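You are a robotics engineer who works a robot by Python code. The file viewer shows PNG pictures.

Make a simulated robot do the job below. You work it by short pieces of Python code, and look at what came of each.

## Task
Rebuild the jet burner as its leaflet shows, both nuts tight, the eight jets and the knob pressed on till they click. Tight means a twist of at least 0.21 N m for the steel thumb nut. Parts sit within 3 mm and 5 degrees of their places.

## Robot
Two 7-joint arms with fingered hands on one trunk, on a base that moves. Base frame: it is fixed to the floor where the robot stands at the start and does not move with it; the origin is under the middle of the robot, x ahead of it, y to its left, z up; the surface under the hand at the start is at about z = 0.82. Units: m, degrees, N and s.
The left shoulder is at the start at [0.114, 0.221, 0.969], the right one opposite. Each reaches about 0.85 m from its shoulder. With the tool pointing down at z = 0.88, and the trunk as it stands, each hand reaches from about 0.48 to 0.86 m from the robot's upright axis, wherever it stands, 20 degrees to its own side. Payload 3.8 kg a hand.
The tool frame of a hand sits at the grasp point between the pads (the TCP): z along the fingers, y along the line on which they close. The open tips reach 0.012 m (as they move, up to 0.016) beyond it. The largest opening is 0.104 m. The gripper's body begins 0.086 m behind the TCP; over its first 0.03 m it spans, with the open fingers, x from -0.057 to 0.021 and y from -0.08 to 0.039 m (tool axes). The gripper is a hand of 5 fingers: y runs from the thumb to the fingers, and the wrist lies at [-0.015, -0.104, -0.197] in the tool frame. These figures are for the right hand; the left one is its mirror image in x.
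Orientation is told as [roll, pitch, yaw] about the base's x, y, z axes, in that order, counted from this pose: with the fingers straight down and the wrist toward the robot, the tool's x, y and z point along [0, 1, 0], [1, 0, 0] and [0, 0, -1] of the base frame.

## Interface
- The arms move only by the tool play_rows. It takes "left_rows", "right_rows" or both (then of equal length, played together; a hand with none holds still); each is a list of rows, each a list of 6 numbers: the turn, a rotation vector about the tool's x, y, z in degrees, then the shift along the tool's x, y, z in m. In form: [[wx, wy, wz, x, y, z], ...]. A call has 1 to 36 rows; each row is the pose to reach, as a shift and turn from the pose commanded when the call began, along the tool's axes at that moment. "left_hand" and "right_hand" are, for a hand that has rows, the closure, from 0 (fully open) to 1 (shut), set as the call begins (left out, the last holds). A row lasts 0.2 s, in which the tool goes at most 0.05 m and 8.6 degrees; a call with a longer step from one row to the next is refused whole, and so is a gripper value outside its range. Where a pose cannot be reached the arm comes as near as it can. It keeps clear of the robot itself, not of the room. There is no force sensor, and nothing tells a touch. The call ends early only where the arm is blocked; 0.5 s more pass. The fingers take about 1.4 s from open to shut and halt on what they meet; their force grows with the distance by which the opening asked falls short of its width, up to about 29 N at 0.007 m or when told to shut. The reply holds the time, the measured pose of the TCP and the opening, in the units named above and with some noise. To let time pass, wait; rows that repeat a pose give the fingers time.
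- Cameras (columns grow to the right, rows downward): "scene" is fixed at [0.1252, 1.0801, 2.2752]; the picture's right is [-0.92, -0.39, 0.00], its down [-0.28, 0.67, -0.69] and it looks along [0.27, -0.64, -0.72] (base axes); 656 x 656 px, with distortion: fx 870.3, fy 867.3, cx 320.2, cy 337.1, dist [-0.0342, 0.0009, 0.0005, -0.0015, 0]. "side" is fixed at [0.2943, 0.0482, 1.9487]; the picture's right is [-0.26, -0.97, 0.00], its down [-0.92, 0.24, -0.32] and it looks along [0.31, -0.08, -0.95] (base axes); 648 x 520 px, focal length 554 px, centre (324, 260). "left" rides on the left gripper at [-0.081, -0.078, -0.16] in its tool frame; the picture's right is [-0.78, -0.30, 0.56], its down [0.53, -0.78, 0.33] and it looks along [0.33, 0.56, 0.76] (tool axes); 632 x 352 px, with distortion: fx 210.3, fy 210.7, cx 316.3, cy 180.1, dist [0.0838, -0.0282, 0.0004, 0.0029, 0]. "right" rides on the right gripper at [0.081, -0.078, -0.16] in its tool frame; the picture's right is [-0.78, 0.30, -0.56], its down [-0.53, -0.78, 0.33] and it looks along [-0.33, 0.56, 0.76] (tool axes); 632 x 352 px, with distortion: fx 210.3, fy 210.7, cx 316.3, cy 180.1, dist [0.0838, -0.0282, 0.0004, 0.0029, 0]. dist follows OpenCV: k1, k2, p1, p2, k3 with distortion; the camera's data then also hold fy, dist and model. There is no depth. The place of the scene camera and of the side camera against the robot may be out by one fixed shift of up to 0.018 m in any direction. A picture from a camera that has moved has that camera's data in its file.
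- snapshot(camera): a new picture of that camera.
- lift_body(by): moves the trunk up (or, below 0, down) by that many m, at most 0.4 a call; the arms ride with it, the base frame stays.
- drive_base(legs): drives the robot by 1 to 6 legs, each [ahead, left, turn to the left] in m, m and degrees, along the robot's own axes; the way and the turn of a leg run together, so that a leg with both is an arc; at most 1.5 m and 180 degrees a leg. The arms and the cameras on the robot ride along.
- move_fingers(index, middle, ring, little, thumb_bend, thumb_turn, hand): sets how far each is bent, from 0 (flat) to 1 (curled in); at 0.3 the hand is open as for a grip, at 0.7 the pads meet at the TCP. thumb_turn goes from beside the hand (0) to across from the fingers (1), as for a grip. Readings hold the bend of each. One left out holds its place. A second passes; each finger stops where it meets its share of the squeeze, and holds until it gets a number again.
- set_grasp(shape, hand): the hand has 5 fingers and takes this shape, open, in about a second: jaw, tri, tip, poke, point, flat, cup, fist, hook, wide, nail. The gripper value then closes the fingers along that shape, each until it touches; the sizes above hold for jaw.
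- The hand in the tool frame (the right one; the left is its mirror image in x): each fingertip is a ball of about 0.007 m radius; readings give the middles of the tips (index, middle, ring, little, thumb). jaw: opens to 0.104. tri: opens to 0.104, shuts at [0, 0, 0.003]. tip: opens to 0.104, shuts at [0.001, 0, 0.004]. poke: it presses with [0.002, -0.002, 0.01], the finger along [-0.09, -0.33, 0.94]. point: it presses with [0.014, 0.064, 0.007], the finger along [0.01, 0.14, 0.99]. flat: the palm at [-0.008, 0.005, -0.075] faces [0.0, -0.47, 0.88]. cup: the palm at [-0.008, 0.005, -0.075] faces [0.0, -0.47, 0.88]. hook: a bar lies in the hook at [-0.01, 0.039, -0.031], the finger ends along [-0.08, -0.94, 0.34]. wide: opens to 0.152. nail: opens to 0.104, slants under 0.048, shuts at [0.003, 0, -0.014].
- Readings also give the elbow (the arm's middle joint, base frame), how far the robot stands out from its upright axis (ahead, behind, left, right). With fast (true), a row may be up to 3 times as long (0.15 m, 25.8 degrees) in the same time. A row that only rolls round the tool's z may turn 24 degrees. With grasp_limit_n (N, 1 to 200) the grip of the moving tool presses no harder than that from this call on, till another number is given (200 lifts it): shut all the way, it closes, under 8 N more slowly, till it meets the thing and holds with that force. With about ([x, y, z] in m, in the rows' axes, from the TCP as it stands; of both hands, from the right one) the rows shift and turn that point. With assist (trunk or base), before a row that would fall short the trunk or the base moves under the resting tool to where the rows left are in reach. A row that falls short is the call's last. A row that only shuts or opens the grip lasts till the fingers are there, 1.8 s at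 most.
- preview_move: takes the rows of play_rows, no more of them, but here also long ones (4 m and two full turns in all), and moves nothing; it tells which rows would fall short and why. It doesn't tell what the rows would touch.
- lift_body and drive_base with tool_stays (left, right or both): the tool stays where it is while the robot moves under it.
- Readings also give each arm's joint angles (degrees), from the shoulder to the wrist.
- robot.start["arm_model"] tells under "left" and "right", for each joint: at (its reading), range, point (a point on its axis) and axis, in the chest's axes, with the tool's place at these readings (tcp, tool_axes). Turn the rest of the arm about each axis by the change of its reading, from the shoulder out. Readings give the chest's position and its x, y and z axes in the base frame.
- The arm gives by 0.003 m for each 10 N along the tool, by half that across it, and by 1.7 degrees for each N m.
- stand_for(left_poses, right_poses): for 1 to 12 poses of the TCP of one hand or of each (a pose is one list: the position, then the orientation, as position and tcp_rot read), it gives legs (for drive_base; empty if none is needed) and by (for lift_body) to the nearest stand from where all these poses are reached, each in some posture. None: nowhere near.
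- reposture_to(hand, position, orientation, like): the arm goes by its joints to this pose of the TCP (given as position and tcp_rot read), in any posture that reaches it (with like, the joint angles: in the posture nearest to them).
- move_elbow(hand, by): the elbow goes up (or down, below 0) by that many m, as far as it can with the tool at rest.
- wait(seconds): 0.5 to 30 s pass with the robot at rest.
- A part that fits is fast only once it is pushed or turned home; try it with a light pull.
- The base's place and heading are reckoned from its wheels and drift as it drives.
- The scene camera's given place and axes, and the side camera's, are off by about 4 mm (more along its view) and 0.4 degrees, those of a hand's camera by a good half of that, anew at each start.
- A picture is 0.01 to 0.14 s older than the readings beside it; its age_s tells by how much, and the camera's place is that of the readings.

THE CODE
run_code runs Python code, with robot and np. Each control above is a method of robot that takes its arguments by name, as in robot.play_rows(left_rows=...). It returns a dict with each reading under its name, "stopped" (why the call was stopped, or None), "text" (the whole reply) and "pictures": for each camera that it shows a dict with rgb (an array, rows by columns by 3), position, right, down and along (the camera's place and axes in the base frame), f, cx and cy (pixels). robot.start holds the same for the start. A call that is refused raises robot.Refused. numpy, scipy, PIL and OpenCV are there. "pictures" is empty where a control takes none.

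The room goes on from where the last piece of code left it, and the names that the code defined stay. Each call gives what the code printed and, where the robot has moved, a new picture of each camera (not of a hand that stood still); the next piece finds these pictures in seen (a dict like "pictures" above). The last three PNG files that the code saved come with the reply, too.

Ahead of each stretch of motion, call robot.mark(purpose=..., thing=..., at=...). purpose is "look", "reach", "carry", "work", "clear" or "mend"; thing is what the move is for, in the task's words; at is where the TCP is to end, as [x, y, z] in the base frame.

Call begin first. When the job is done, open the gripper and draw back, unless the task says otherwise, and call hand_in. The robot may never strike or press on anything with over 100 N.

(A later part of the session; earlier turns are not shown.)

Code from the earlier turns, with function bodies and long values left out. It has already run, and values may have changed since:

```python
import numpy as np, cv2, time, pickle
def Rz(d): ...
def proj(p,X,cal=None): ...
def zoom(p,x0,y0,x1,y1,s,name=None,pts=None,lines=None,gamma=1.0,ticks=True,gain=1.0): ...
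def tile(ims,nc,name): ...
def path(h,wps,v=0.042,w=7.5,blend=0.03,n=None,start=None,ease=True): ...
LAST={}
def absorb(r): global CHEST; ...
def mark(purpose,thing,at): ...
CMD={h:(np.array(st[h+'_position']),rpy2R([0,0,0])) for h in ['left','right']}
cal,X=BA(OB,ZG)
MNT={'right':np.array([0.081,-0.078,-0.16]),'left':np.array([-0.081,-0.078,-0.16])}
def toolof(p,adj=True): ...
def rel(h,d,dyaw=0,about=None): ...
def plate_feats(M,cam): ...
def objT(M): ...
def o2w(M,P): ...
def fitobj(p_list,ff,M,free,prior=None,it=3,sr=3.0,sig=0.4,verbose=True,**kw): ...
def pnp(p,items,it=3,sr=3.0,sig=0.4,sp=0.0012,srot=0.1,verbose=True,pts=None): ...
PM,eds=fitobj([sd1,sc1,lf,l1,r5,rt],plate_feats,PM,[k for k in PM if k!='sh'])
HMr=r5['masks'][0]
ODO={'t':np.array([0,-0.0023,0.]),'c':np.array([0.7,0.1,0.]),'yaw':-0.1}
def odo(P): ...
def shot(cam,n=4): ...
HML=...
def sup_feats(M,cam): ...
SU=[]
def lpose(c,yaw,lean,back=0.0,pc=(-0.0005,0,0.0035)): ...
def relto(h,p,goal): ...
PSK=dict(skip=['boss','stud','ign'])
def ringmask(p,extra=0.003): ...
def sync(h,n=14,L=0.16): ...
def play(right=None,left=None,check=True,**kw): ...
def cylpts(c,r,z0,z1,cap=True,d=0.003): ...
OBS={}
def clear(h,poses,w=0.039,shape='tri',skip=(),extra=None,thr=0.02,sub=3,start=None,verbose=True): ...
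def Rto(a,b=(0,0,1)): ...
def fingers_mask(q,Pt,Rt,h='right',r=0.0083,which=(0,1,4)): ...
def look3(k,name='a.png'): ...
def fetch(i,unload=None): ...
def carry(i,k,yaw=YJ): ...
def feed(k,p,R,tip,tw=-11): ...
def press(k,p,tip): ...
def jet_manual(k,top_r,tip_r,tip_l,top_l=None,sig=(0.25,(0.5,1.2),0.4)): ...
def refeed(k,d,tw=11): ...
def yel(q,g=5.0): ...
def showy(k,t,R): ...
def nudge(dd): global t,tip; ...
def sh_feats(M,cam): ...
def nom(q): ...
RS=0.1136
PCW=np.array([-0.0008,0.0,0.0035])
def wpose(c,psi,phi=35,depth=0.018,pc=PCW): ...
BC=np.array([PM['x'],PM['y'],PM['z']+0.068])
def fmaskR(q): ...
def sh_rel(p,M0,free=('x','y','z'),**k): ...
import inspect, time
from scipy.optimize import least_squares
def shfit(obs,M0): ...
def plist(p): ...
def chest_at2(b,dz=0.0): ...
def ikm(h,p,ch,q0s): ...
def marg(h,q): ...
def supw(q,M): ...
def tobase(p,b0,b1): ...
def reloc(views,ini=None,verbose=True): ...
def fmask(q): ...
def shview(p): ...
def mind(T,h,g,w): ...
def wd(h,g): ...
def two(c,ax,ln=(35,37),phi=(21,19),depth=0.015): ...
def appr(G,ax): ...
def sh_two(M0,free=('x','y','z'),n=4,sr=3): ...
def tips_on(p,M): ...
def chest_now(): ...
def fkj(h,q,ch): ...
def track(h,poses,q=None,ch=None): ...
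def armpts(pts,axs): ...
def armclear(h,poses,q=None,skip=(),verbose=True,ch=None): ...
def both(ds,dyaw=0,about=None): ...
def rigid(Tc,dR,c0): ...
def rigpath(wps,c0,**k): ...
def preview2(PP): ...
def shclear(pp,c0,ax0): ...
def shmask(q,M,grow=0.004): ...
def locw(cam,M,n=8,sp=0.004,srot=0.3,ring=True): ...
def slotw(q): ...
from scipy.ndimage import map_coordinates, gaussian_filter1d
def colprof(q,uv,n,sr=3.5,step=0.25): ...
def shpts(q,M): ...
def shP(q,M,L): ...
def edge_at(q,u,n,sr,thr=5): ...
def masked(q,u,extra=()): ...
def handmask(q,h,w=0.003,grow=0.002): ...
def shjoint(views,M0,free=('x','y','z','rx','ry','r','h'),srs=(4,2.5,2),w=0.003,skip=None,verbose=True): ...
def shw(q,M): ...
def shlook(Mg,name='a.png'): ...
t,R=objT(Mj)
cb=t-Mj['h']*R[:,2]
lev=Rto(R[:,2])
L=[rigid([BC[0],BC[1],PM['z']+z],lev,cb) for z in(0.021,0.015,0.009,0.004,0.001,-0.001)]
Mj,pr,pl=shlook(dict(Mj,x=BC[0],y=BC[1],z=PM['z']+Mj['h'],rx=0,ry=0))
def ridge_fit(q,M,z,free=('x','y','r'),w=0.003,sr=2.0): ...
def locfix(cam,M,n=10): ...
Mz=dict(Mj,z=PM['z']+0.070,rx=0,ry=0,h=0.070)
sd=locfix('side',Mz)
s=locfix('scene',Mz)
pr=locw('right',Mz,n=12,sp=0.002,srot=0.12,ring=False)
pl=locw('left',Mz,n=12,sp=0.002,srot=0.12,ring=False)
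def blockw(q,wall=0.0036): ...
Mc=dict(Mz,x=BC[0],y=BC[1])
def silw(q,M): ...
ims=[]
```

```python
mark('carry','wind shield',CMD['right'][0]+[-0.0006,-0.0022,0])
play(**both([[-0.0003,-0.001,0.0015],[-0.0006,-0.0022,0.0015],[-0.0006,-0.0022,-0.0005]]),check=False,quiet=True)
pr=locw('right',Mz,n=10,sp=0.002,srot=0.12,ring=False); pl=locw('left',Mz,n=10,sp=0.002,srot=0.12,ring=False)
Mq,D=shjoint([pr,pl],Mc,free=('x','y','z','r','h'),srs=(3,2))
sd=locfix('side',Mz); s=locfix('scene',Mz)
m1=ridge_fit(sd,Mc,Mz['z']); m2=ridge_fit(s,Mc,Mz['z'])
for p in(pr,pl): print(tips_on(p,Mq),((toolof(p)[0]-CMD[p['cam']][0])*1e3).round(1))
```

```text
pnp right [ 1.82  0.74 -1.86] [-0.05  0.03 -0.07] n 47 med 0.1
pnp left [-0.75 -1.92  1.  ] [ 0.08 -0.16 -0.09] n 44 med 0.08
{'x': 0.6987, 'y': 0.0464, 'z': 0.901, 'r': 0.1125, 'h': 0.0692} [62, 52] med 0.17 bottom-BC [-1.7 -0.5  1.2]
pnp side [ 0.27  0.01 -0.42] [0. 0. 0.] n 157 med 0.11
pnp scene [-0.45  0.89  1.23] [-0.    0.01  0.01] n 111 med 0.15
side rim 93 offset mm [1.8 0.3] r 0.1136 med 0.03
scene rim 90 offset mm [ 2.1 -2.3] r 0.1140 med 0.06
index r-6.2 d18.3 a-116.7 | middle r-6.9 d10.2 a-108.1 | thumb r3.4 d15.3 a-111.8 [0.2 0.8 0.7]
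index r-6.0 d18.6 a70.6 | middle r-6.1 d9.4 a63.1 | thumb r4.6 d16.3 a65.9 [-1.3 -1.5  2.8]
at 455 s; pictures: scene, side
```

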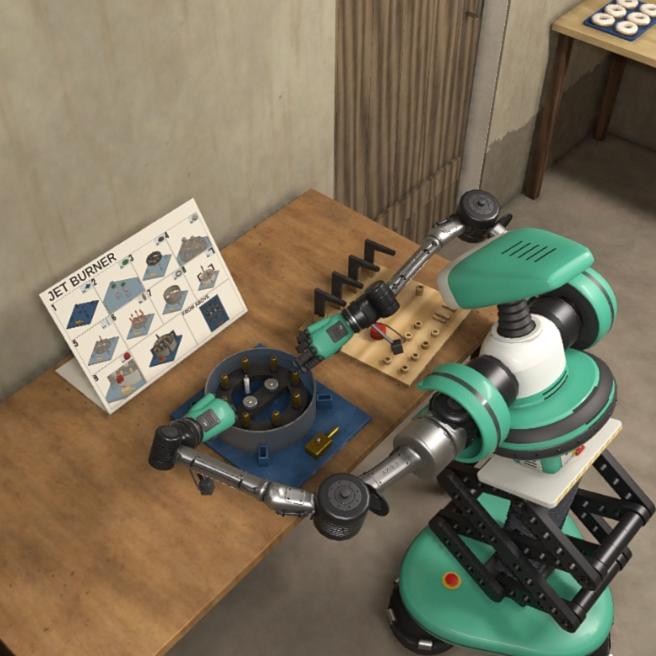

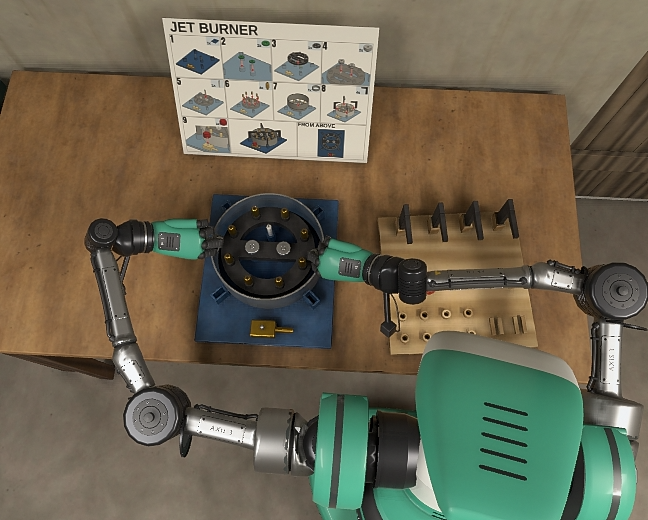

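```python
print(SU[0]); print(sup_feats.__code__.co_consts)
OBS['shield']=cylpts(BC,RS,0.8306,0.902,cap=False)
def slotM(a,dz=0.0):
    w=a+PM['yaw']; c=np.array([PM['x'],PM['y'],0])+Rz(w)@[0.1332+0.0118,0,0]; return dict(SU[0],x=c[0],y=c[1],z=PM['z']+0.1045+dz,yaw=w+180)
def spose(M,side,out=0,xs=0.017,dep=0.011,dz=0.0,h=None):
    """side +1: hand yaw = arm direction - 90; out: lean of the hand's top toward the leg's back"""
    return lpose(o2w(M,[xs,0,-dep])+[0,0,dz],M['yaw']-90*side,-out*side,pc=PCW*[1 if h=='right' else -1,1,1])
def seq(h,wps,q=None,start=None,ch=None):
    pp=path(h,wps,start=start,v=0.05,w=10); tr=track(h,pp,q,ch); e=max(t[3] for t in tr); m=min(marg(h,t[0]).min() for t in tr); return pp,tr,e,m
up=lambda p,z:(p[0]+[0,0,z],p[1])
for h,side,i,a in(('left',-1,0,45),('left',-1,1,135),('left',-1,0,135),('left',-1,1,45),('right',1,2,-45),('right',1,3,-135),('right',1,2,-135),('right',1,3,-45),('left',-1,2,-45),('right',1,2,45),('left',1,2,-135),('left',1,2,-45)):
    for out in(0,15):
        g=spose(SU[i],side,out,h=h); s_=spose(slotM(a),side,out,h=h)
        pp,tr,e,m=seq(h,[up(CMD[h],0.09),up(g,0.06),g]); pp2,tr2,e2,m2=seq(h,[up(g,0.11),up(s_,0.11),s_],q=tr[-1][0],start=g)
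        print(h,i,a,out,'pick e%.1f m%.0f'%(e*1e3,m),tr[-1][0].round(),'| place e%.1f m%.0f'%(e2*1e3,m2),tr2[-1][0].round(),'elb',tr2[-1][1][3].round(2),'wd %.3f'%wd(h,up(s_,0.04))[0])
```

```text
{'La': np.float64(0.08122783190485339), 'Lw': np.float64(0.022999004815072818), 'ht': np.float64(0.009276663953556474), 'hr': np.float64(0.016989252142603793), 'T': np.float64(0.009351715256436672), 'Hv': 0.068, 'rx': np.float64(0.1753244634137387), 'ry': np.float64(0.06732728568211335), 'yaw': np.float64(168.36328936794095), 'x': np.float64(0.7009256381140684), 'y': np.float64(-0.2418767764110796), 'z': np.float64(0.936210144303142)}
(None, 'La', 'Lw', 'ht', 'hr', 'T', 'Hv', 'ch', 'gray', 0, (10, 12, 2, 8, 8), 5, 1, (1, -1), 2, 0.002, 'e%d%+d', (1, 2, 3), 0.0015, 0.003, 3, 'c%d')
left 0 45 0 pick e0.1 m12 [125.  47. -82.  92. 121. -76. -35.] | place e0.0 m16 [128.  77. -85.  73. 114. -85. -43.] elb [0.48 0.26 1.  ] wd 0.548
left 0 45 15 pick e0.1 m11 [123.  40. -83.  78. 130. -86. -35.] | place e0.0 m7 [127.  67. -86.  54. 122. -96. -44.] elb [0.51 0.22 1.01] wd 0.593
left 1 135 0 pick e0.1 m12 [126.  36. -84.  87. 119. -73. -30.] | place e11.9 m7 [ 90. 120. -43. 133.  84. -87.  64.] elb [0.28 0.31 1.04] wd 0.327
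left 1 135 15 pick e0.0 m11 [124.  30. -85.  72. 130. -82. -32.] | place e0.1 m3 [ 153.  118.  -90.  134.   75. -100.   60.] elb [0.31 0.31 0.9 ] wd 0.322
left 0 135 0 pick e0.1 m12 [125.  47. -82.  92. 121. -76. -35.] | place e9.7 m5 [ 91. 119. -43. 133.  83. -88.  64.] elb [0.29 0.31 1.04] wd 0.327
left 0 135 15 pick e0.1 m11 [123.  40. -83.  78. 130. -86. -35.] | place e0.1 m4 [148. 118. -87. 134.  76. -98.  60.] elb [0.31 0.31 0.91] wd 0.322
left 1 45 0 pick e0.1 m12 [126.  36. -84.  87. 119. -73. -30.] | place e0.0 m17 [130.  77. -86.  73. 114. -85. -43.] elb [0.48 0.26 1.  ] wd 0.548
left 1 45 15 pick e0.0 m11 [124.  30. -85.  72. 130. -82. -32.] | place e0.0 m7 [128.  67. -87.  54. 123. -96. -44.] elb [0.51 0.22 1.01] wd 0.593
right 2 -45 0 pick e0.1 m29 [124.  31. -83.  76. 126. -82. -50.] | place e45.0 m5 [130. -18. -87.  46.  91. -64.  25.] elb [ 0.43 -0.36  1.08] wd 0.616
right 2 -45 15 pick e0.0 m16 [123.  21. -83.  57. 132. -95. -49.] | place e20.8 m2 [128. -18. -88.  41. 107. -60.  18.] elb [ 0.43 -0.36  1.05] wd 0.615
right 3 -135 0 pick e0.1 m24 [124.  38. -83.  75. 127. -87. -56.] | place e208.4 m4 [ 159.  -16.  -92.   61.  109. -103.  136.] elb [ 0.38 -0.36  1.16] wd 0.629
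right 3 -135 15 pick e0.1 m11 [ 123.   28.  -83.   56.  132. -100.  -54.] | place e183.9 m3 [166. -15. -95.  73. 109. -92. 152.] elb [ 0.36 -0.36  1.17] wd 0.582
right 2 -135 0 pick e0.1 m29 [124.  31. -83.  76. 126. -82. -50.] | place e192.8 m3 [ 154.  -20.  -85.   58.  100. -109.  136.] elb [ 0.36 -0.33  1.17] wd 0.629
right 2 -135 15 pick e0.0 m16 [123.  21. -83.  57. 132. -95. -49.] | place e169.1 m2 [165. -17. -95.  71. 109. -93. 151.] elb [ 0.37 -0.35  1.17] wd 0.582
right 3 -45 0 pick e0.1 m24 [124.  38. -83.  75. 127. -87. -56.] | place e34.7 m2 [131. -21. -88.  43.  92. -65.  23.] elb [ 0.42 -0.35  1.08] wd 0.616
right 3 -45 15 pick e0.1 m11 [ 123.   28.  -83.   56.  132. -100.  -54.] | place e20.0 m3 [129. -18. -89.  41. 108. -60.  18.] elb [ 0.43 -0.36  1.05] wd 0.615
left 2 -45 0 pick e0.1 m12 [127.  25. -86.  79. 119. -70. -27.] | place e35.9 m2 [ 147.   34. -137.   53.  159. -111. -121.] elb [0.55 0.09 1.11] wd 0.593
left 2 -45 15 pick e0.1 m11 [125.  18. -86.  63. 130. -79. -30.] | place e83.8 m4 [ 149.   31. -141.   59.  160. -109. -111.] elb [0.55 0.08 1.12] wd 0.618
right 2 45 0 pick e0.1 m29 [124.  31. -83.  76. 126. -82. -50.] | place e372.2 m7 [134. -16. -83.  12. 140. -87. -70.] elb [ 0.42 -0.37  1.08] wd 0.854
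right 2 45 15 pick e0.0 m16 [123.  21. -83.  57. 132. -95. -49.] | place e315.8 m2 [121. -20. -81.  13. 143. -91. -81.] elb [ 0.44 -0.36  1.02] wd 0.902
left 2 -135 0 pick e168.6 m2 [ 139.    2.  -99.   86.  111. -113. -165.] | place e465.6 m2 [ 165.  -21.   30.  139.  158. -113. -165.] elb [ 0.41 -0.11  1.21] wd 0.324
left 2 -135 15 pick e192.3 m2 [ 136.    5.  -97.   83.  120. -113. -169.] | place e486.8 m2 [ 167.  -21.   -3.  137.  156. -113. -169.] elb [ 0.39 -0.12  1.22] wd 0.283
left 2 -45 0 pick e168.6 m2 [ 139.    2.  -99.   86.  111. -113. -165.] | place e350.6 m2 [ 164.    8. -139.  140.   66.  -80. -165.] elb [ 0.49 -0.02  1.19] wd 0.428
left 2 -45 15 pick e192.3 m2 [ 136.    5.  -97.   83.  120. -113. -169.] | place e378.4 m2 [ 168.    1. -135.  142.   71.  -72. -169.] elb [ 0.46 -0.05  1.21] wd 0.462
at 455 s; pictures: none, as the robot has not moved
```

```python
KT=np.array(X['K']); VT=np.array(X['V']); print(KT,VT)
def seqm(h,wps,q,start,ch):
    pp=path(h,wps,start=start,v=0.08,w=20,blend=0.0,ease=False); tr=track(h,pp,q,ch); return tr,max(t[3] for t in tr)*1e3,min(marg(h,t[0]).min() for t in tr)
def trk0(h,g,ch):
    q=np.array([124,35,-83,80,115,-78,-40.])
    P,R,_,_=fkj(h,q,ch); pp=path(h,[g],start=(P,R),v=0.08,w=20,ease=False); tr=track(h,pp,q,ch); return tr[-1][0],tr[-1][3]*1e3
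def evalstand(b,plan,verbose=True):
    ch=chest_at2(b); o=[]
    for h,side,i,a,out in plan:
        g=spose(SU[i],side,out,h=h); s_=spose(slotM(a),side,out,h=h); q,e0=trk0(h,g,ch)
        tr,e,m=seqm(h,[up(g,0.045),up(g,0.10),up(s_,0.10),up(s_,0.04),s_],q,g,ch)
        o.append('%s%d>%d e%.0f/%.0f m%.0f'%(h[0],i,a,e0,e,m))
    print(b,' | '.join(o))
t0=time.time()
for b in((0.04,-0.08,0),(0.08,-0.08,0),(0.08,-0.02,0),(0.10,0.03,0),(0.06,-0.12,10),(0.12,0.03,-10),(0.08,-0.05,10),(0.14,0.08,-10)):
    evalstand(b,[('left',-1,0,45,0),('left',-1,1,135,0),('right',1,2,-45,0),('right',1,3,-135,0),('right',1,3,-135,12),('right',-1,1,135,0)])
print(time.time()-t0)
```

```text
[ 0.5504 -0.2573  0.8547] [0.5473 0.096  0.8673]
(0.04, -0.08, 0) l0>45 e22/41 m5 | l1>135 e47/400 m2 | r2>-45 e0/0 m14 | r3>-135 e0/0 m2 | r3>-135 e0/9 m3 | r1>135 e212/389 m2
(0.08, -0.08, 0) l0>45 e0/13 m7 | l1>135 e19/41 m3 | r2>-45 e0/0 m16 | r3>-135 e0/0 m2 | r3>-135 e0/0 m2 | r1>135 e172/655 m2
(0.08, -0.02, 0) l0>45 e23/39 m4 | l1>135 e78/88 m2 | r2>-45 e0/0 m10 | r3>-135 e0/0 m3 | r3>-135 e0/139 m2 | r1>135 e210/333 m2
(0.1, 0.03, 0) l0>45 e44/69 m6 | l1>135 e86/110 m3 | r2>-45 e0/0 m5 | r3>-135 e0/0 m2 | r3>-135 e0/182 m2 | r1>135 e228/346 m2
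(0.06, -0.12, 10) l0>45 e42/100 m7 | l1>135 e79/103 m3 | r2>-45 e0/0 m16 | r3>-135 e0/0 m3 | r3>-135 e0/0 m3 | r1>135 e158/384 m2
(0.12, 0.03, -10) l0>45 e0/0 m6 | l1>135 e16/39 m4 | r2>-45 e0/0 m8 | r3>-135 e0/0 m2 | r3>-135 e0/24 m2 | r1>135 e0/0 m3
(0.08, -0.05, 10) l0>45 e78/99 m3 | l1>135 e119/143 m3 | r2>-45 e0/0 m9 | r3>-135 e0/0 m2 | r3>-135 e0/6 m2 | r1>135 e199/351 m2
(0.14, 0.08, -10) l0>45 e0/18 m4 | l1>135 e47/61 m4 | r2>-45 e0/0 m3 | r3>-135 e0/6 m2 | r3>-135 e15/42 m2 | r1>135 e0/0 m3
4.526026248931885
at 455 s; pictures: none, as the robot has not moved
```

```python
def evalstand(b,plan,dz=0):
    ch=chest_at2(b); o=[]
    for h,side,i,a,out in plan:
        g=spose(SU[i],side,out,h=h); s_=spose(slotM(a),side,out,h=h); q,e0=trk0(h,g,ch)
        hz=0.092 if a==45 else 0.045
        tr,e,m=seqm(h,[up(g,0.04),(g[0]*0.6+s_[0]*0.4+[-0.02,0,hz],g[1]),up(s_,hz),up(s_,0.035),s_],q,g,ch)
        o.append('%s%d>%d(%d) e%.0f/%.0f m%.0f'%(h[0],i,a,out,e0,e,min(marg(h,t[0]).min() for t in tr[-3:])))
    print(b,' | '.join(o))
for b in((0.10,-0.12,-5),(0.10,-0.09,-10),(0.12,-0.05,-10),(0.10,-0.05,-10),(0.13,-0.02,-15),(0.10,-0.04,-15),(0.11,-0.07,-5),(0.13,0.0,-10),(0.12,0.0,-20),(0.15,0.03,-20)):
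    evalstand(b,[('left',-1,0,45,0),('left',-1,1,135,0),('left',-1,1,45,-10),('left',-1,0,135,0),('right',1,2,-45,0),('right',1,3,-135,0),('right',1,3,-135,10)])
```

```text
(0.1, -0.12, -5) l0>45(0) e0/0 m21 | l1>135(0) e0/0 m16 | l1>45(-10) e0/0 m30 | l0>135(0) e0/0 m15 | r2>-45(0) e0/0 m30 | r3>-135(0) e0/17 m4 | r3>-135(10) e0/0 m6
(0.1, -0.09, -10) l0>45(0) e0/0 m23 | l1>135(0) e0/0 m11 | l1>45(-10) e0/0 m31 | l0>135(0) e0/0 m11 | r2>-45(0) e0/0 m26 | r3>-135(0) e0/17 m6 | r3>-135(10) e0/0 m6
(0.12, -0.05, -10) l0>45(0) e0/0 m27 | l1>135(0) e0/0 m9 | l1>45(-10) e0/0 m33 | l0>135(0) e0/0 m9 | r2>-45(0) e0/0 m33 | r3>-135(0) e0/0 m6 | r3>-135(10) e0/0 m11
(0.1, -0.05, -10) l0>45(0) e0/0 m26 | l1>135(0) e0/0 m11 | l1>45(-10) e0/0 m33 | l0>135(0) e0/0 m11 | r2>-45(0) e0/0 m33 | r3>-135(0) e0/0 m6 | r3>-135(10) e0/0 m12
(0.13, -0.02, -15) l0>45(0) e0/0 m28 | l1>135(0) e0/0 m4 | l1>45(-10) e0/0 m34 | l0>135(0) e0/0 m4 | r2>-45(0) e0/0 m33 | r3>-135(0) e0/0 m9 | r3>-135(10) e0/0 m9
(0.1, -0.04, -15) l0>45(0) e0/0 m26 | l1>135(0) e0/0 m7 | l1>45(-10) e0/0 m32 | l0>135(0) e0/0 m7 | r2>-45(0) e0/0 m25 | r3>-135(0) e0/0 m4 | r3>-135(10) e0/0 m9
(0.11, -0.07, -5) l0>45(0) e0/0 m25 | l1>135(0) e0/0 m14 | l1>45(-10) e0/0 m33 | l0>135(0) e0/0 m14 | r2>-45(0) e0/0 m33 | r3>-135(0) e0/0 m3 | r3>-135(10) e0/0 m10
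(0.13, 0.0, -10) l0>45(0) e0/0 m30 | l1>135(0) e0/0 m10 | l1>45(-10) e0/0 m36 | l0>135(0) e0/0 m9 | r2>-45(0) e0/0 m34 | r3>-135(0) e0/0 m4 | r3>-135(10) e0/0 m11
(0.12, 0.0, -20) l0>45(0) e0/0 m28 | l1>135(0) e0/0 m2 | l1>45(-10) e0/0 m33 | l0>135(0) e0/0 m2 | r2>-45(0) e0/0 m26 | r3>-135(0) e0/0 m7 | r3>-135(10) e0/0 m3
(0.15, 0.03, -20) l0>45(0) e0/0 m30 | l1>135(0) e0/0 m2 | l1>45(-10) e0/0 m33 | l0>135(0) e0/0 m3 | r2>-45(0) e0/0 m33 | r3>-135(0) e0/0 m11 | r3>-135(10) e0/0 m2
at 455 s; pictures: none, as the robot has not moved
```

```python
ER=toolof(pr)[0]-CMD['right'][0]; EL=toolof(pl)[0]-CMD['left'][0]
gS=spose(SU[2],1,0,h='right')
wR=[up(CMD['right'],0.03),(CMD['right'][0]+[0,-0.02,0.085],CMD['right'][1]),(gS[0]+[0,0.10,0.075],lpose([0,0,0],76,12)[1]),up(gS,0.05)]
wL=[up(CMD['left'],0.03),(CMD['left'][0]+[-0.005,0.012,0.07],CMD['left'][1]),lpose([0.72,0.20,0.985],-105,-12)]
ppR=path('right',wR[:1],n=3,ease=False)+path('right',wR[1:],start=wR[0],v=0.04); ppL=path('left',wL[:1],n=3,ease=False)+path('left',wL[1:],start=wL[0],n=len(ppR)-3)
print(len(ppR),len(ppL),preview2({'right':ppR,'left':ppL})[:60])
ok=True
for h,pp,e in(('right',ppR,ER),('left',ppL,EL)):
    b=clear(h,[(a+e,b_) for a,b_ in pp],w=0.011,start=(CMD[h][0]+e,CMD[h][1]),thr=0.02); b2,_=armclear(h,pp); ok&=all(v[0]>0.001 for k,v in b.items() if k!='shield') and all(v[0]>0.02 for v in b2.values())
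assert ok
mark('clear','wind shield',ppR[5][0])
play(right=[CMD['right']],left=[CMD['left']],rh=0.89,lh=0.89,quiet=True); print(LAST['right_width'],LAST['left_width'])
play(right=ppR[:6],left=ppL[:6],check=False,quiet=True)
mark('reach','pot support',gS[0])
play(right=ppR[6:],left=ppL[6:],rh=0.74,check=False)
print(LAST['right_elbow'],LAST['left_elbow'])
sd=locfix('side',Mz); s=locfix('scene',Mz)
m1=ridge_fit(sd,Mc,Mz['z']+0.002); m2=ridge_fit(s,Mc,Mz['z']+0.002)
```

```text
14 14 every row is in reach
left fingertips at the last pose, as n
clear: shield 4mm row2 thumb, S5 4mm row1 index, ring 7mm row1 index, socks 10mm row1 index
right arm: table 115mm r14 | end q [129.  28. -82.  70. 129. -87. -49.] elbow [ 0.358 -0.582  1.06 ] maxerr 0.0
clear: shield 3mm row2 thumb, S2 7mm row1 index, ring 7mm row1 index, S1 13mm row2 middle, socks 14mm row1 middle
left arm: table 76mm r2 | end q [ 163.   83. -110.   68.  125. -113.  -87.] elbow [0.438 0.281 1.015] maxerr 6.4
0.0116 0.0121
right t 460.8 pos [ 0.6556 -0.3767  0.9781] err mm [ 0.5 -0.8 -0.6] rot [0.1, 0.0, 78.9] cmd [ 0.   0.  78.3] w 0.0273 q [126.9, 27.9, -80.7, 69.4, 126.9, -86.9, -49.1] stopped None
left t 460.8 pos [0.7189 0.2009 0.989 ] err mm [-0.9  0.8  0.5] rot [12.1, 0.2, -104.7] cmd [  12.    0. -105.] w 0.0121 q [139.6, 83.5, -83.5, 67.1, 121.7, -115.4, -87.3] stopped None
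[0.364, -0.578, 1.0582] [0.4412, 0.2827, 1.0073]
pnp side [ 0.46  0.06 -0.94] [0. 0. 0.] n 165 med 0.1
pnp scene [-0.53  1.34  1.95] [-0.  0.  0.] n 108 med 0.1
side rim 120 offset mm [1.1 0.4] r 0.1134 med 0.03
scene rim 83 offset mm [ 1.6 -0.9] r 0.1141 med 0.07
at 461 s; pictures: scene, right, left, side
```

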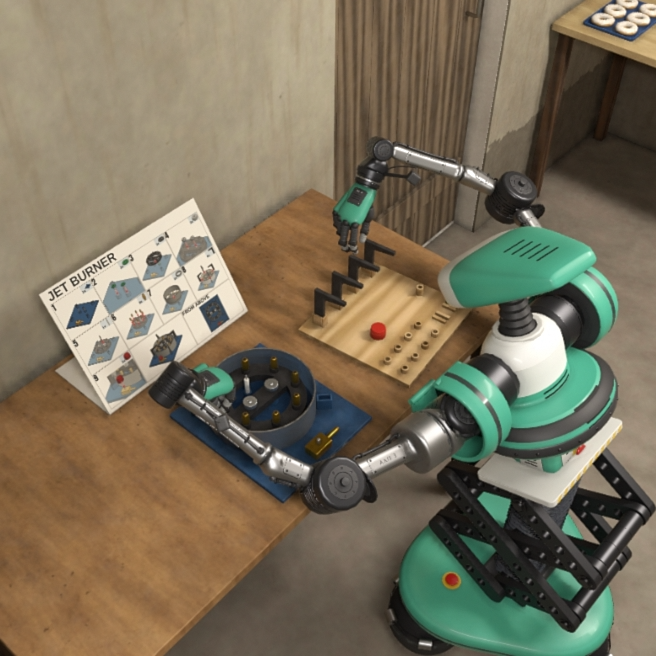

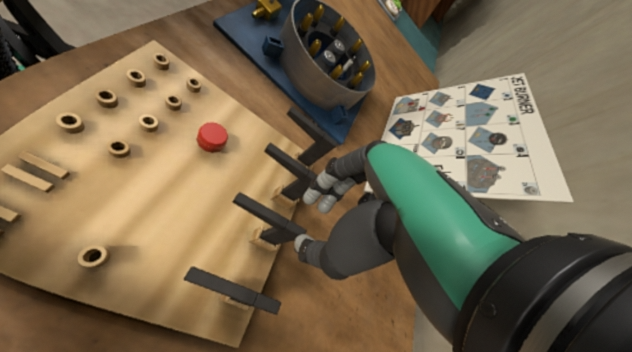

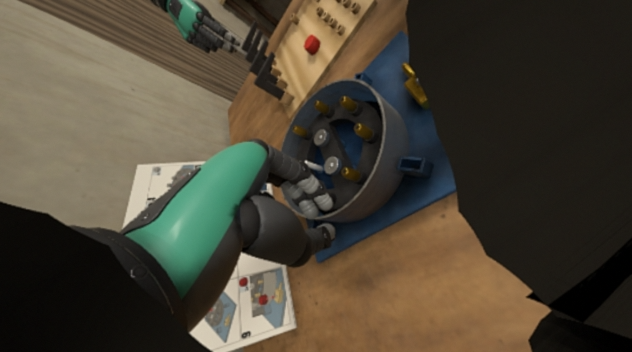

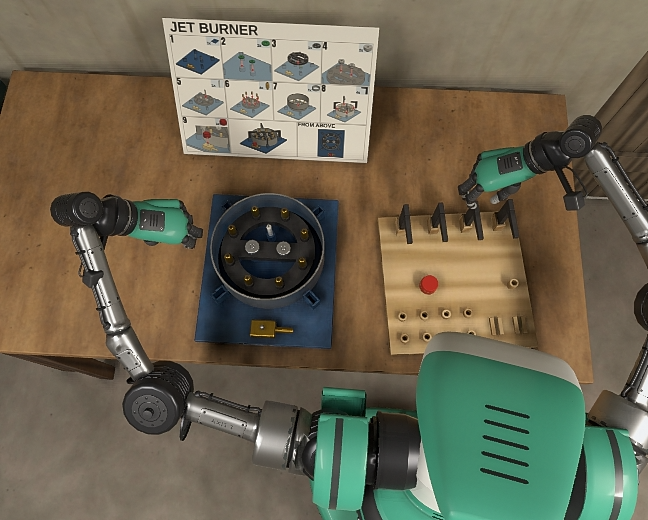

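```python
sd=shot('side',12)
tile([zoom(sd,318,85,378,125,10,None,ticks=False),zoom(sd,180,113,240,153,10,None,ticks=False),zoom(sd,236,116,296,156,10,None,ticks=False),zoom(sd,300,120,360,160,10,None,ticks=False)],2,'a.png')
Q1=shot('right',10); Q1['masks']=[HMr]+fmaskR(Q1); Q1['eds']=pnp(Q1,[(sup_feats,SU[i],{}) for i in range(4)],sp=0.002)
zoom(Q1,170,90,350,330,5,'b.png',gamma=0.6,lines=sum([supw(Q1,SU[i]) for i in range(4)],[]))
cp,cR=chest_now(); bnow=cp-Rz(np.degrees(np.arctan2(cR[1,1]*0-cR[0,1],cR[1,1])))@[0.073,0,0]; hd=np.degrees(np.arctan2(-cR[0,1],cR[1,1])); print(bnow,hd)
tgt=np.array([0.108,-0.05]); dth=-9-hd; way=Rz(-hd-dth/2)[:2,:2]@(tgt-bnow[:2]); print(way,dth)
r=robot.drive_base(legs=[[float(way[0]),float(way[1]),float(dth)]],tool_stays='both'); absorb(r)
print(r['stopped'],[LAST[k] for k in('robot x, y, heading','right_position','left_position','right_elbow','left_elbow','right_joint angles','left_joint angles')])
```

```text
pnp right [ 0.33 -0.15 -0.08] [-0.01 -0.    0.01] n 142 med 0.19
[ 0.1205 -0.1468  0.9916] -19.469800529832707
[-0.0359  0.0908] 10.469800529832707
None [[0.1054, -0.0451, -8.2], [0.6583, -0.3656, 0.9774], [0.7134, 0.2116, 0.989], [0.3557, -0.5089, 1.0391], [0.4255, 0.3819, 1.041], [125.2, 49.4, -78.5, 69.5, 124.9, -96.0, -57.0], [132.0, 63.4, -84.8, 71.9, 128.7, -99.3, -78.8]]
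at 464 s; pictures: scene, side, a.png, b.png
```

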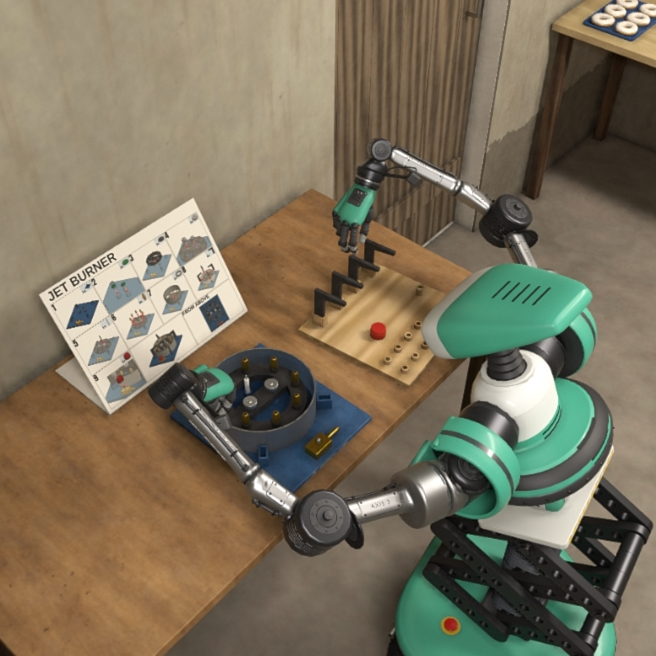

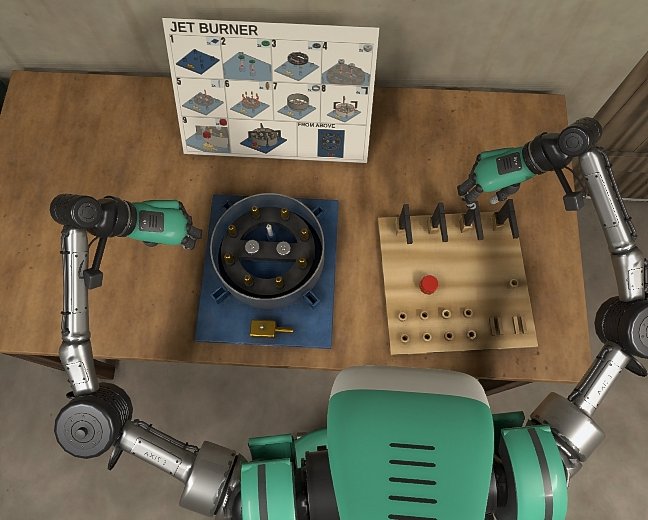

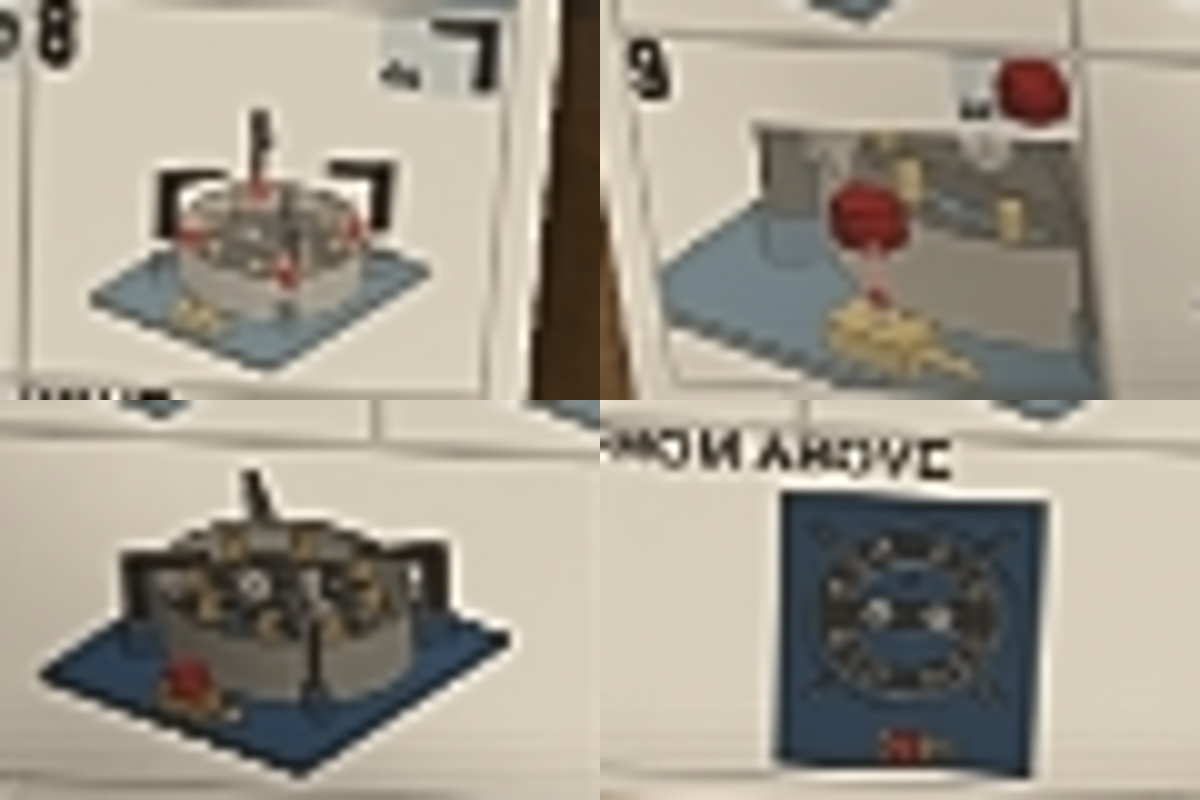

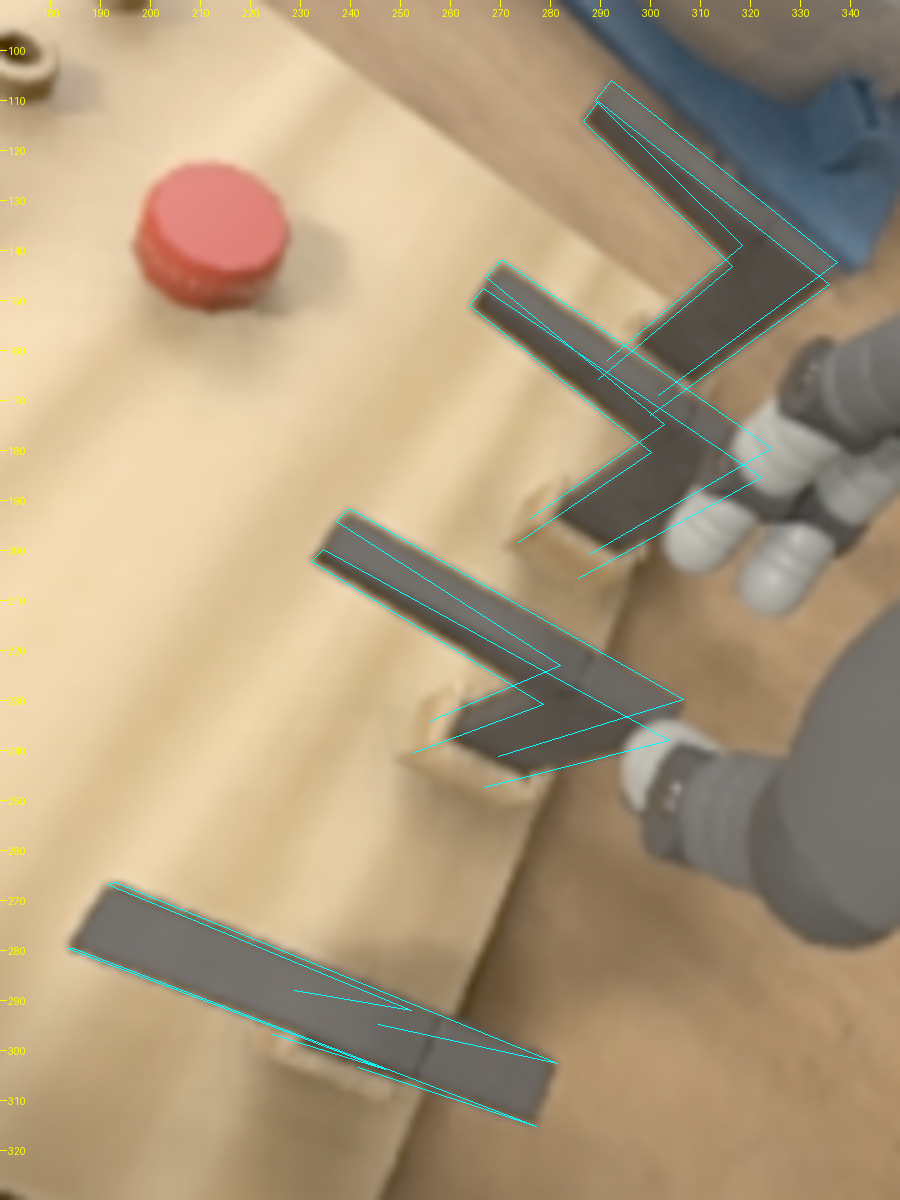

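```python
Mz=dict(Mc,z=0.902)
def shm(q): return shmask(q,Mz,0.002)
def look(cam,sups=(),n=6,sp=0.0015,srot=0.1,sr=3,plate=True,masks=(),verbose=True):
    p=shot(cam,n); Pt,Rt=toolof(p) if cam in MNT else (None,None)
    p['masks']=([HMr if cam=='right' else HML]+fingers_mask(p,Pt,Rt,h=cam,r=0.010) if cam in MNT else [])+[shm(p)]+list(masks)
    items=[(sup_feats,SU[i],{}) for i in sups]+([(plate_feats,PM,dict(PSK,xmask=[ringmask]))] if plate else [])
    p['eds']=pnp(p,items,sp=sp,srot=srot,sr=sr,verbose=verbose); return p
for sr,sp,srot in((6,0.01,0.4),(3,0.004,0.2)):
    pr=look('right',range(4),sp=sp,srot=srot,sr=sr); pl=look('left',(),sp=sp,srot=srot,sr=sr)
    A=np.array([toolof(p,False)[0] for p in(pr,pl)]); B=np.array([toolof(p)[0] for p in(pr,pl)]); d=(B-A).mean(0)*[1,1,0]; c=A.mean(0)
    dy=np.degrees(np.arctan2(*(B[1]-B[0])[[1,0]])-np.arctan2(*(A[1]-A[0])[[1,0]]))
    o_=Rz(dy)@(odo(ODO['c'])-c)+c+d; ODO['yaw']+=dy; ODO['t']=(o_-ODO['c'])*[1,1,0]; print(((B-A)*1e3).round(1),dy,ODO)
sync('right'); sync('left')
pr=look('right',range(4)); pl=look('left')
print([((toolof(p)[0]-CMD[p['cam']][0])*1e3).round(1) for p in(pr,pl)])
tile([zoom(pr,170,0,400,330,2.5,None,gamma=0.6,lines=sum([supw(pr,SU[i]) for i in range(4)],[])+blockw(pr)),zoom(pl,270,0,500,330,2.5,None,gamma=0.6,lines=blockw(pl)+shw(pl,Mz))],2,'b.png')
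```

```text
pnp right [ 1.53 -1.8  -1.38] [ 0.05  0.2  -0.05] n 227 med 0.18
pnp left [ 0.89 -0.78  0.45] [-0.03 -0.14 -0.13] n 87 med 0.1
[[ 1.  -1.8 -1.7]
 [ 1.  -1.1  0.7]] 0.01131794688573652 {'t': array([-0.0024, -0.0112,  0.    ]), 'c': array([ 0.73, -0.43,  0.  ]), 'yaw': np.float64(-0.631943578816109)}
pnp right [ 0.36 -0.38 -1.32] [ 0.04  0.17 -0.05] n 230 med 0.19
pnp left [0.4  0.32 0.17] [-0.01 -0.02 -0.11] n 85 med 0.1
[[-0.1 -0.4 -1.6]
 [ 0.2  0.1  0.2]] -0.0235629513536358 {'t': array([-0.0025, -0.0113,  0.    ]), 'c': array([ 0.73, -0.43,  0.  ]), 'yaw': np.float64(-0.6555065301697448)}
sync right 14 [ 0.657  -0.3765  0.978 ] [-0.1247 -0.1258 78.609 ] rms 0.00021 was [ 0.6551 -0.3758  0.9787] [ 0.      0.     78.2776]
sync left 14 [0.7189 0.2018 0.9885] [  11.8558   -0.0764 -104.7815] rms 0.00014 was [0.7198 0.2001 0.9885] [  12.    0. -105.]
pnp right [ 0.19 -0.35 -1.39] [ 0.04  0.11 -0.01] n 229 med 0.19
pnp left [0.15 0.32 0.23] [ 0.   -0.   -0.07] n 85 med 0.1
[array([-1.7, -0.7, -2.2]), array([ 0.3, -0.7, -0.3])]
at 464 s; pictures: scene, side, b.png
```

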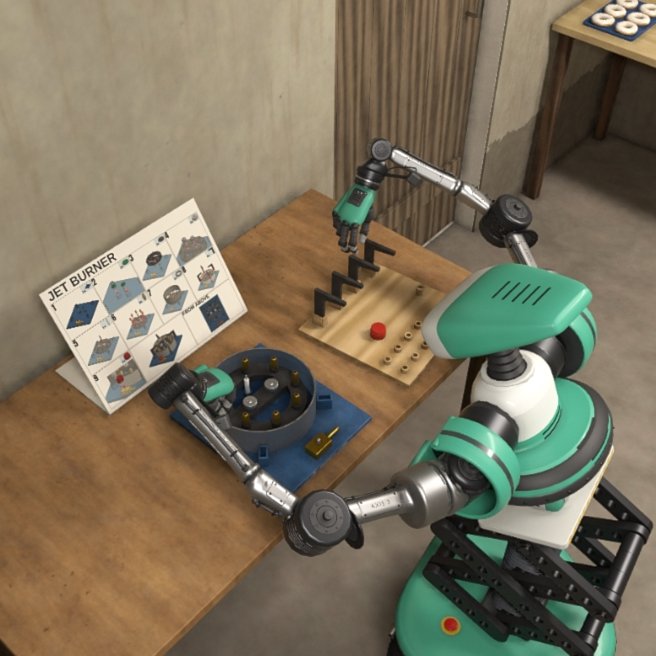

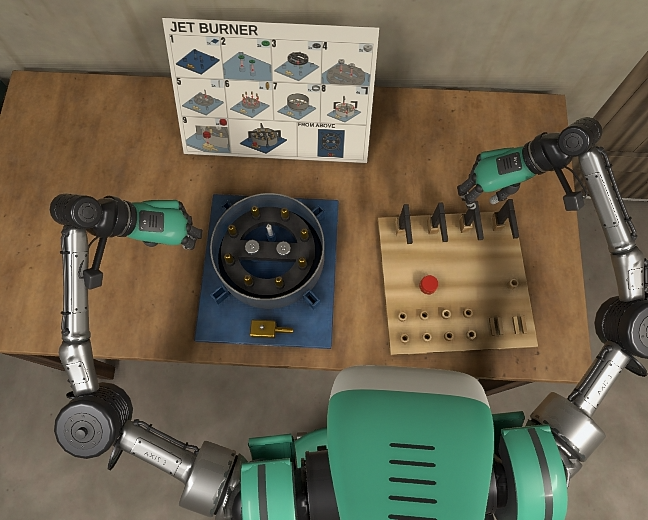

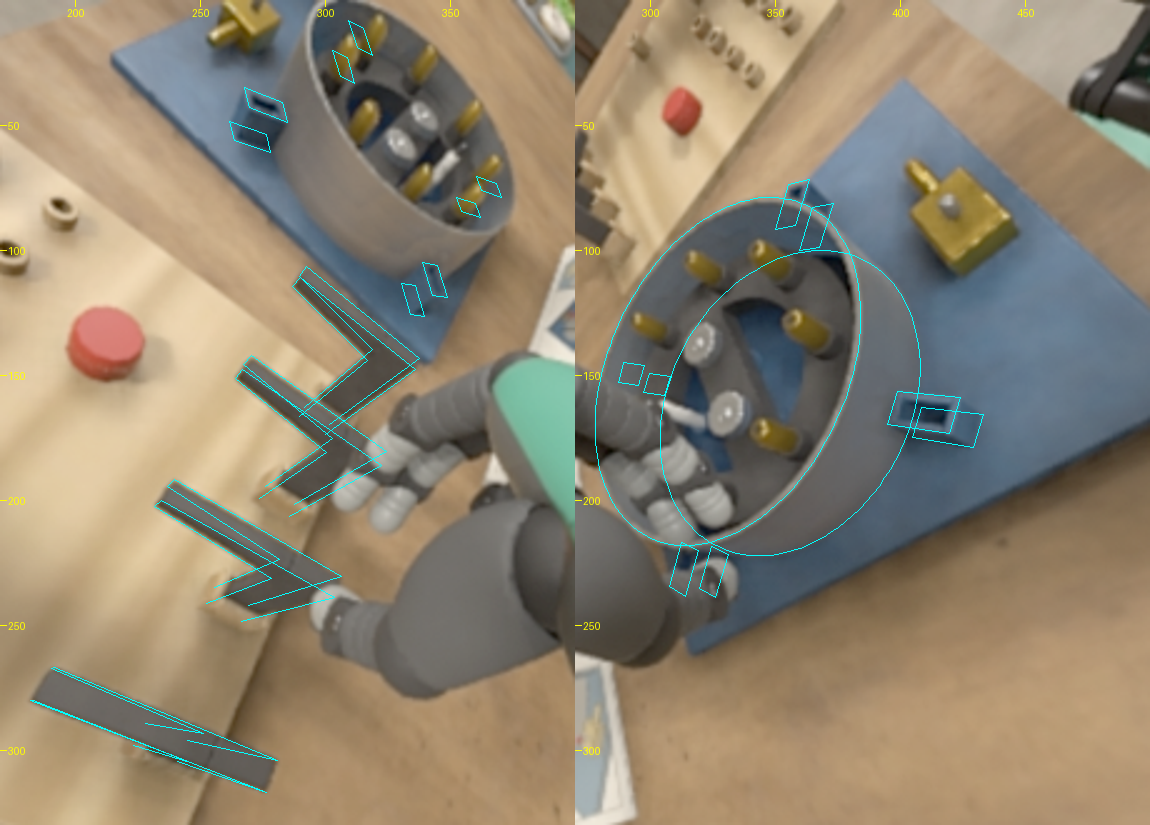

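```python
def supfit(p,M,free=('x','y','yaw'),sr=3,verbose=True,masks=None):
    v=dict(p); v.pop('ch',None); Pt,Rt=toolof(p); h=p['cam']; v['masks']=[HMr if h=='right' else HML]+fingers_mask(p,Pt,Rt,h=h,r=0.010)+(masks or [])
    return fitobj([v],sup_feats,dict(M),list(free),sr=sr,verbose=verbose)[0]
def tips_sup(p,M):
    t,R=objT(M); Pt,Rt=toolof(p)
    return ' | '.join('%s %s'%(nm,((R.T@(Pt+Rt@np.array(f_)-t))*1e3).round(1)) for nm,f_ in zip(('index','middle','','','thumb'),LAST[p['cam']+'_fingertips']) if nm)
M=supfit(pr,SU[2]); g=relto('right',pr,spose(M,1,0,xs=0.018,h='right'))
pp=path('right',[up(g,0.025),g],v=0.016,blend=0.01); clear('right',pp,w=0.027); armclear('right',pp)
mark('reach','pot support',g[0]); play(right=pp)
pr=look('right',(0,1,3)); M=supfit(pr,SU[2]); print(tips_sup(pr,M))
zoom(pr,220,130,380,290,6,'b.png',gamma=0.6,lines=supw(pr,M))
```

```text
{'x': (0.6721, 0.0002), 'y': (-0.3793, 0.0003), 'yaw': (168.3467, 0.3181)} n 39 med 0.19
clear: SU2 7mm row4 thumb
right arm: table 107mm r5 | end q [121.  53. -80.  76. 124. -91. -58.] elbow [ 0.34  -0.529  1.019] maxerr 0.0
right t 464.9 pos [ 0.6549 -0.3754  0.9309] err mm [-0.6 -0.6  0. ] rot [-0.1, -0.1, 79.3] cmd [ 0.   0.  78.3] w 0.0273 q [119.7, 52.7, -78.3, 75.3, 123.5, -91.1, -58.1] stopped None
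pnp right [-0.22  0.15  1.36] [0.06 0.05 0.01] n 160 med 0.17
{'x': (0.6723, 0.0002), 'y': (-0.3785, 0.0003), 'yaw': (169.1754, 0.376)} n 26 med 0.11
index [ 26.7 -20.8 -10.9] | middle [  8.8 -20.2 -11.3] | thumb [17.7 22.2 -9.5]
at 465 s; pictures: scene, right, side, b.png
```

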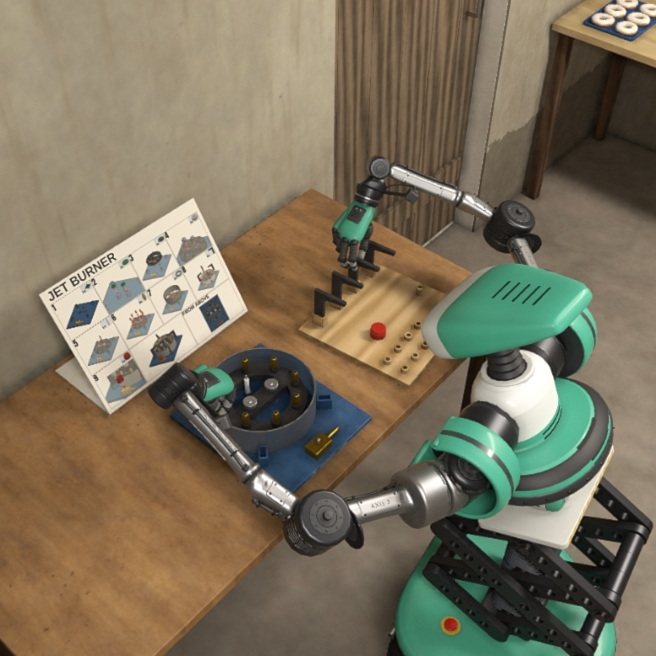

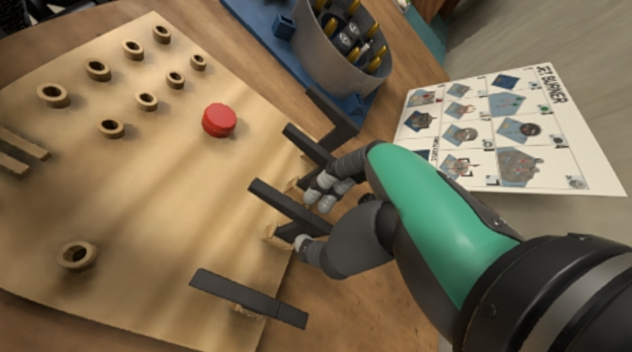

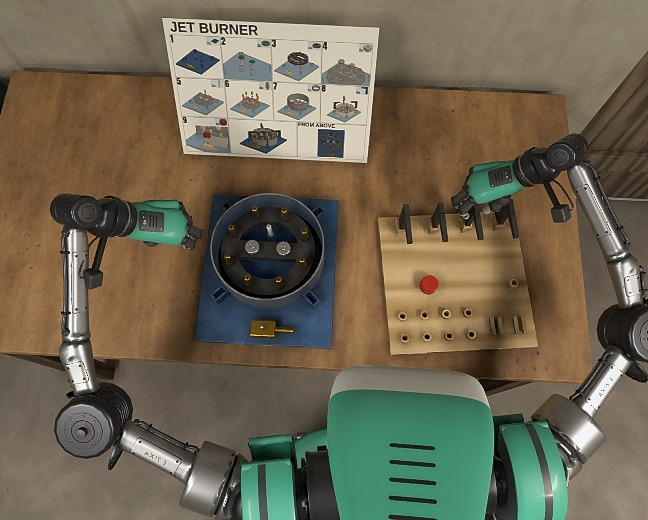

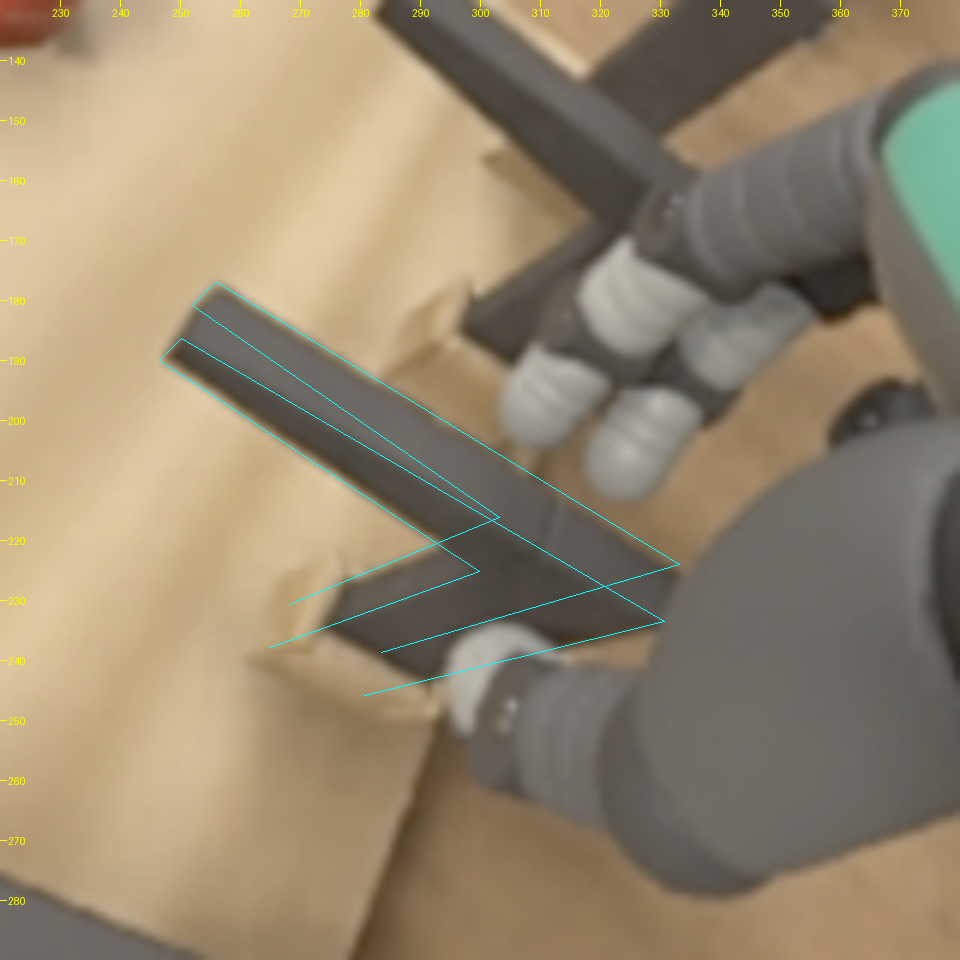

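```python
play(right=[CMD['right']],rh=0.965,grasp_limit_n=18,quiet=True); print(LAST['right_width'],LAST['right_fingertips'])
mark('carry','pot support',CMD['right'][0]+[0,0,0.05])
play(right=[rel('right',(0,0,z)) for z in(0.003,0.010,0.020,0.032,0.043,0.05)])
print(LAST['right_width'],LAST['right_fingertips'])
OBS.pop('SU2')
pr=look('right',(0,1,3)); Mh=supfit(pr,dict(M,z=M['z']+0.05),free=('x','y','z','yaw','rx','ry'))
s=shot('scene',8); sd=shot('side',8)
zoom(pr,220,130,380,290,6,'b.png',gamma=0.6,lines=supw(pr,Mh))
tile([zoom(s,330,225,400,295,9,None,gamma=0.6,lines=supw(s,Mh)),zoom(sd,445,180,515,250,9,None,gamma=0.6,lines=supw(sd,Mh))],2,'a.png')
```

```text
0.0076 [[0.0099, 0.0074, 0.0043], [-0.0085, 0.0086, 0.0032], [-0.0249, -0.007, -0.0594], [-0.0364, -0.0078, -0.0671], [-0.0003, -0.0116, 0.0023]]
right t 468.1 pos [ 0.6538 -0.3758  0.9816] err mm [-1.7 -1.1  0.7] rot [-0.2, -0.1, 79.3] cmd [ 0.   0.  78.3] w 0.006 q [126.3, 49.5, -78.8, 69.8, 125.4, -96.3, -56.4] stopped None
0.006 [[0.0084, 0.0081, 0.0043], [-0.0085, 0.0086, 0.0032], [-0.0244, -0.0038, -0.0662], [-0.0371, -0.0044, -0.0696], [0.0, -0.0119, 0.0031]]
pnp right [-1.23 -0.27 -0.55] [0.03 0.12 0.1 ] n 197 med 0.17
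{'x': (0.6719, 0.001), 'y': (-0.3771, 0.0025), 'z': (0.9807, 0.0045), 'yaw': (170.1507, 0.9016), 'rx': (0.956, 2.8021), 'ry': (0.9506, 1.0588)} n 28 med 0.08
at 468 s; pictures: scene, right, side, b.png, a.png
```

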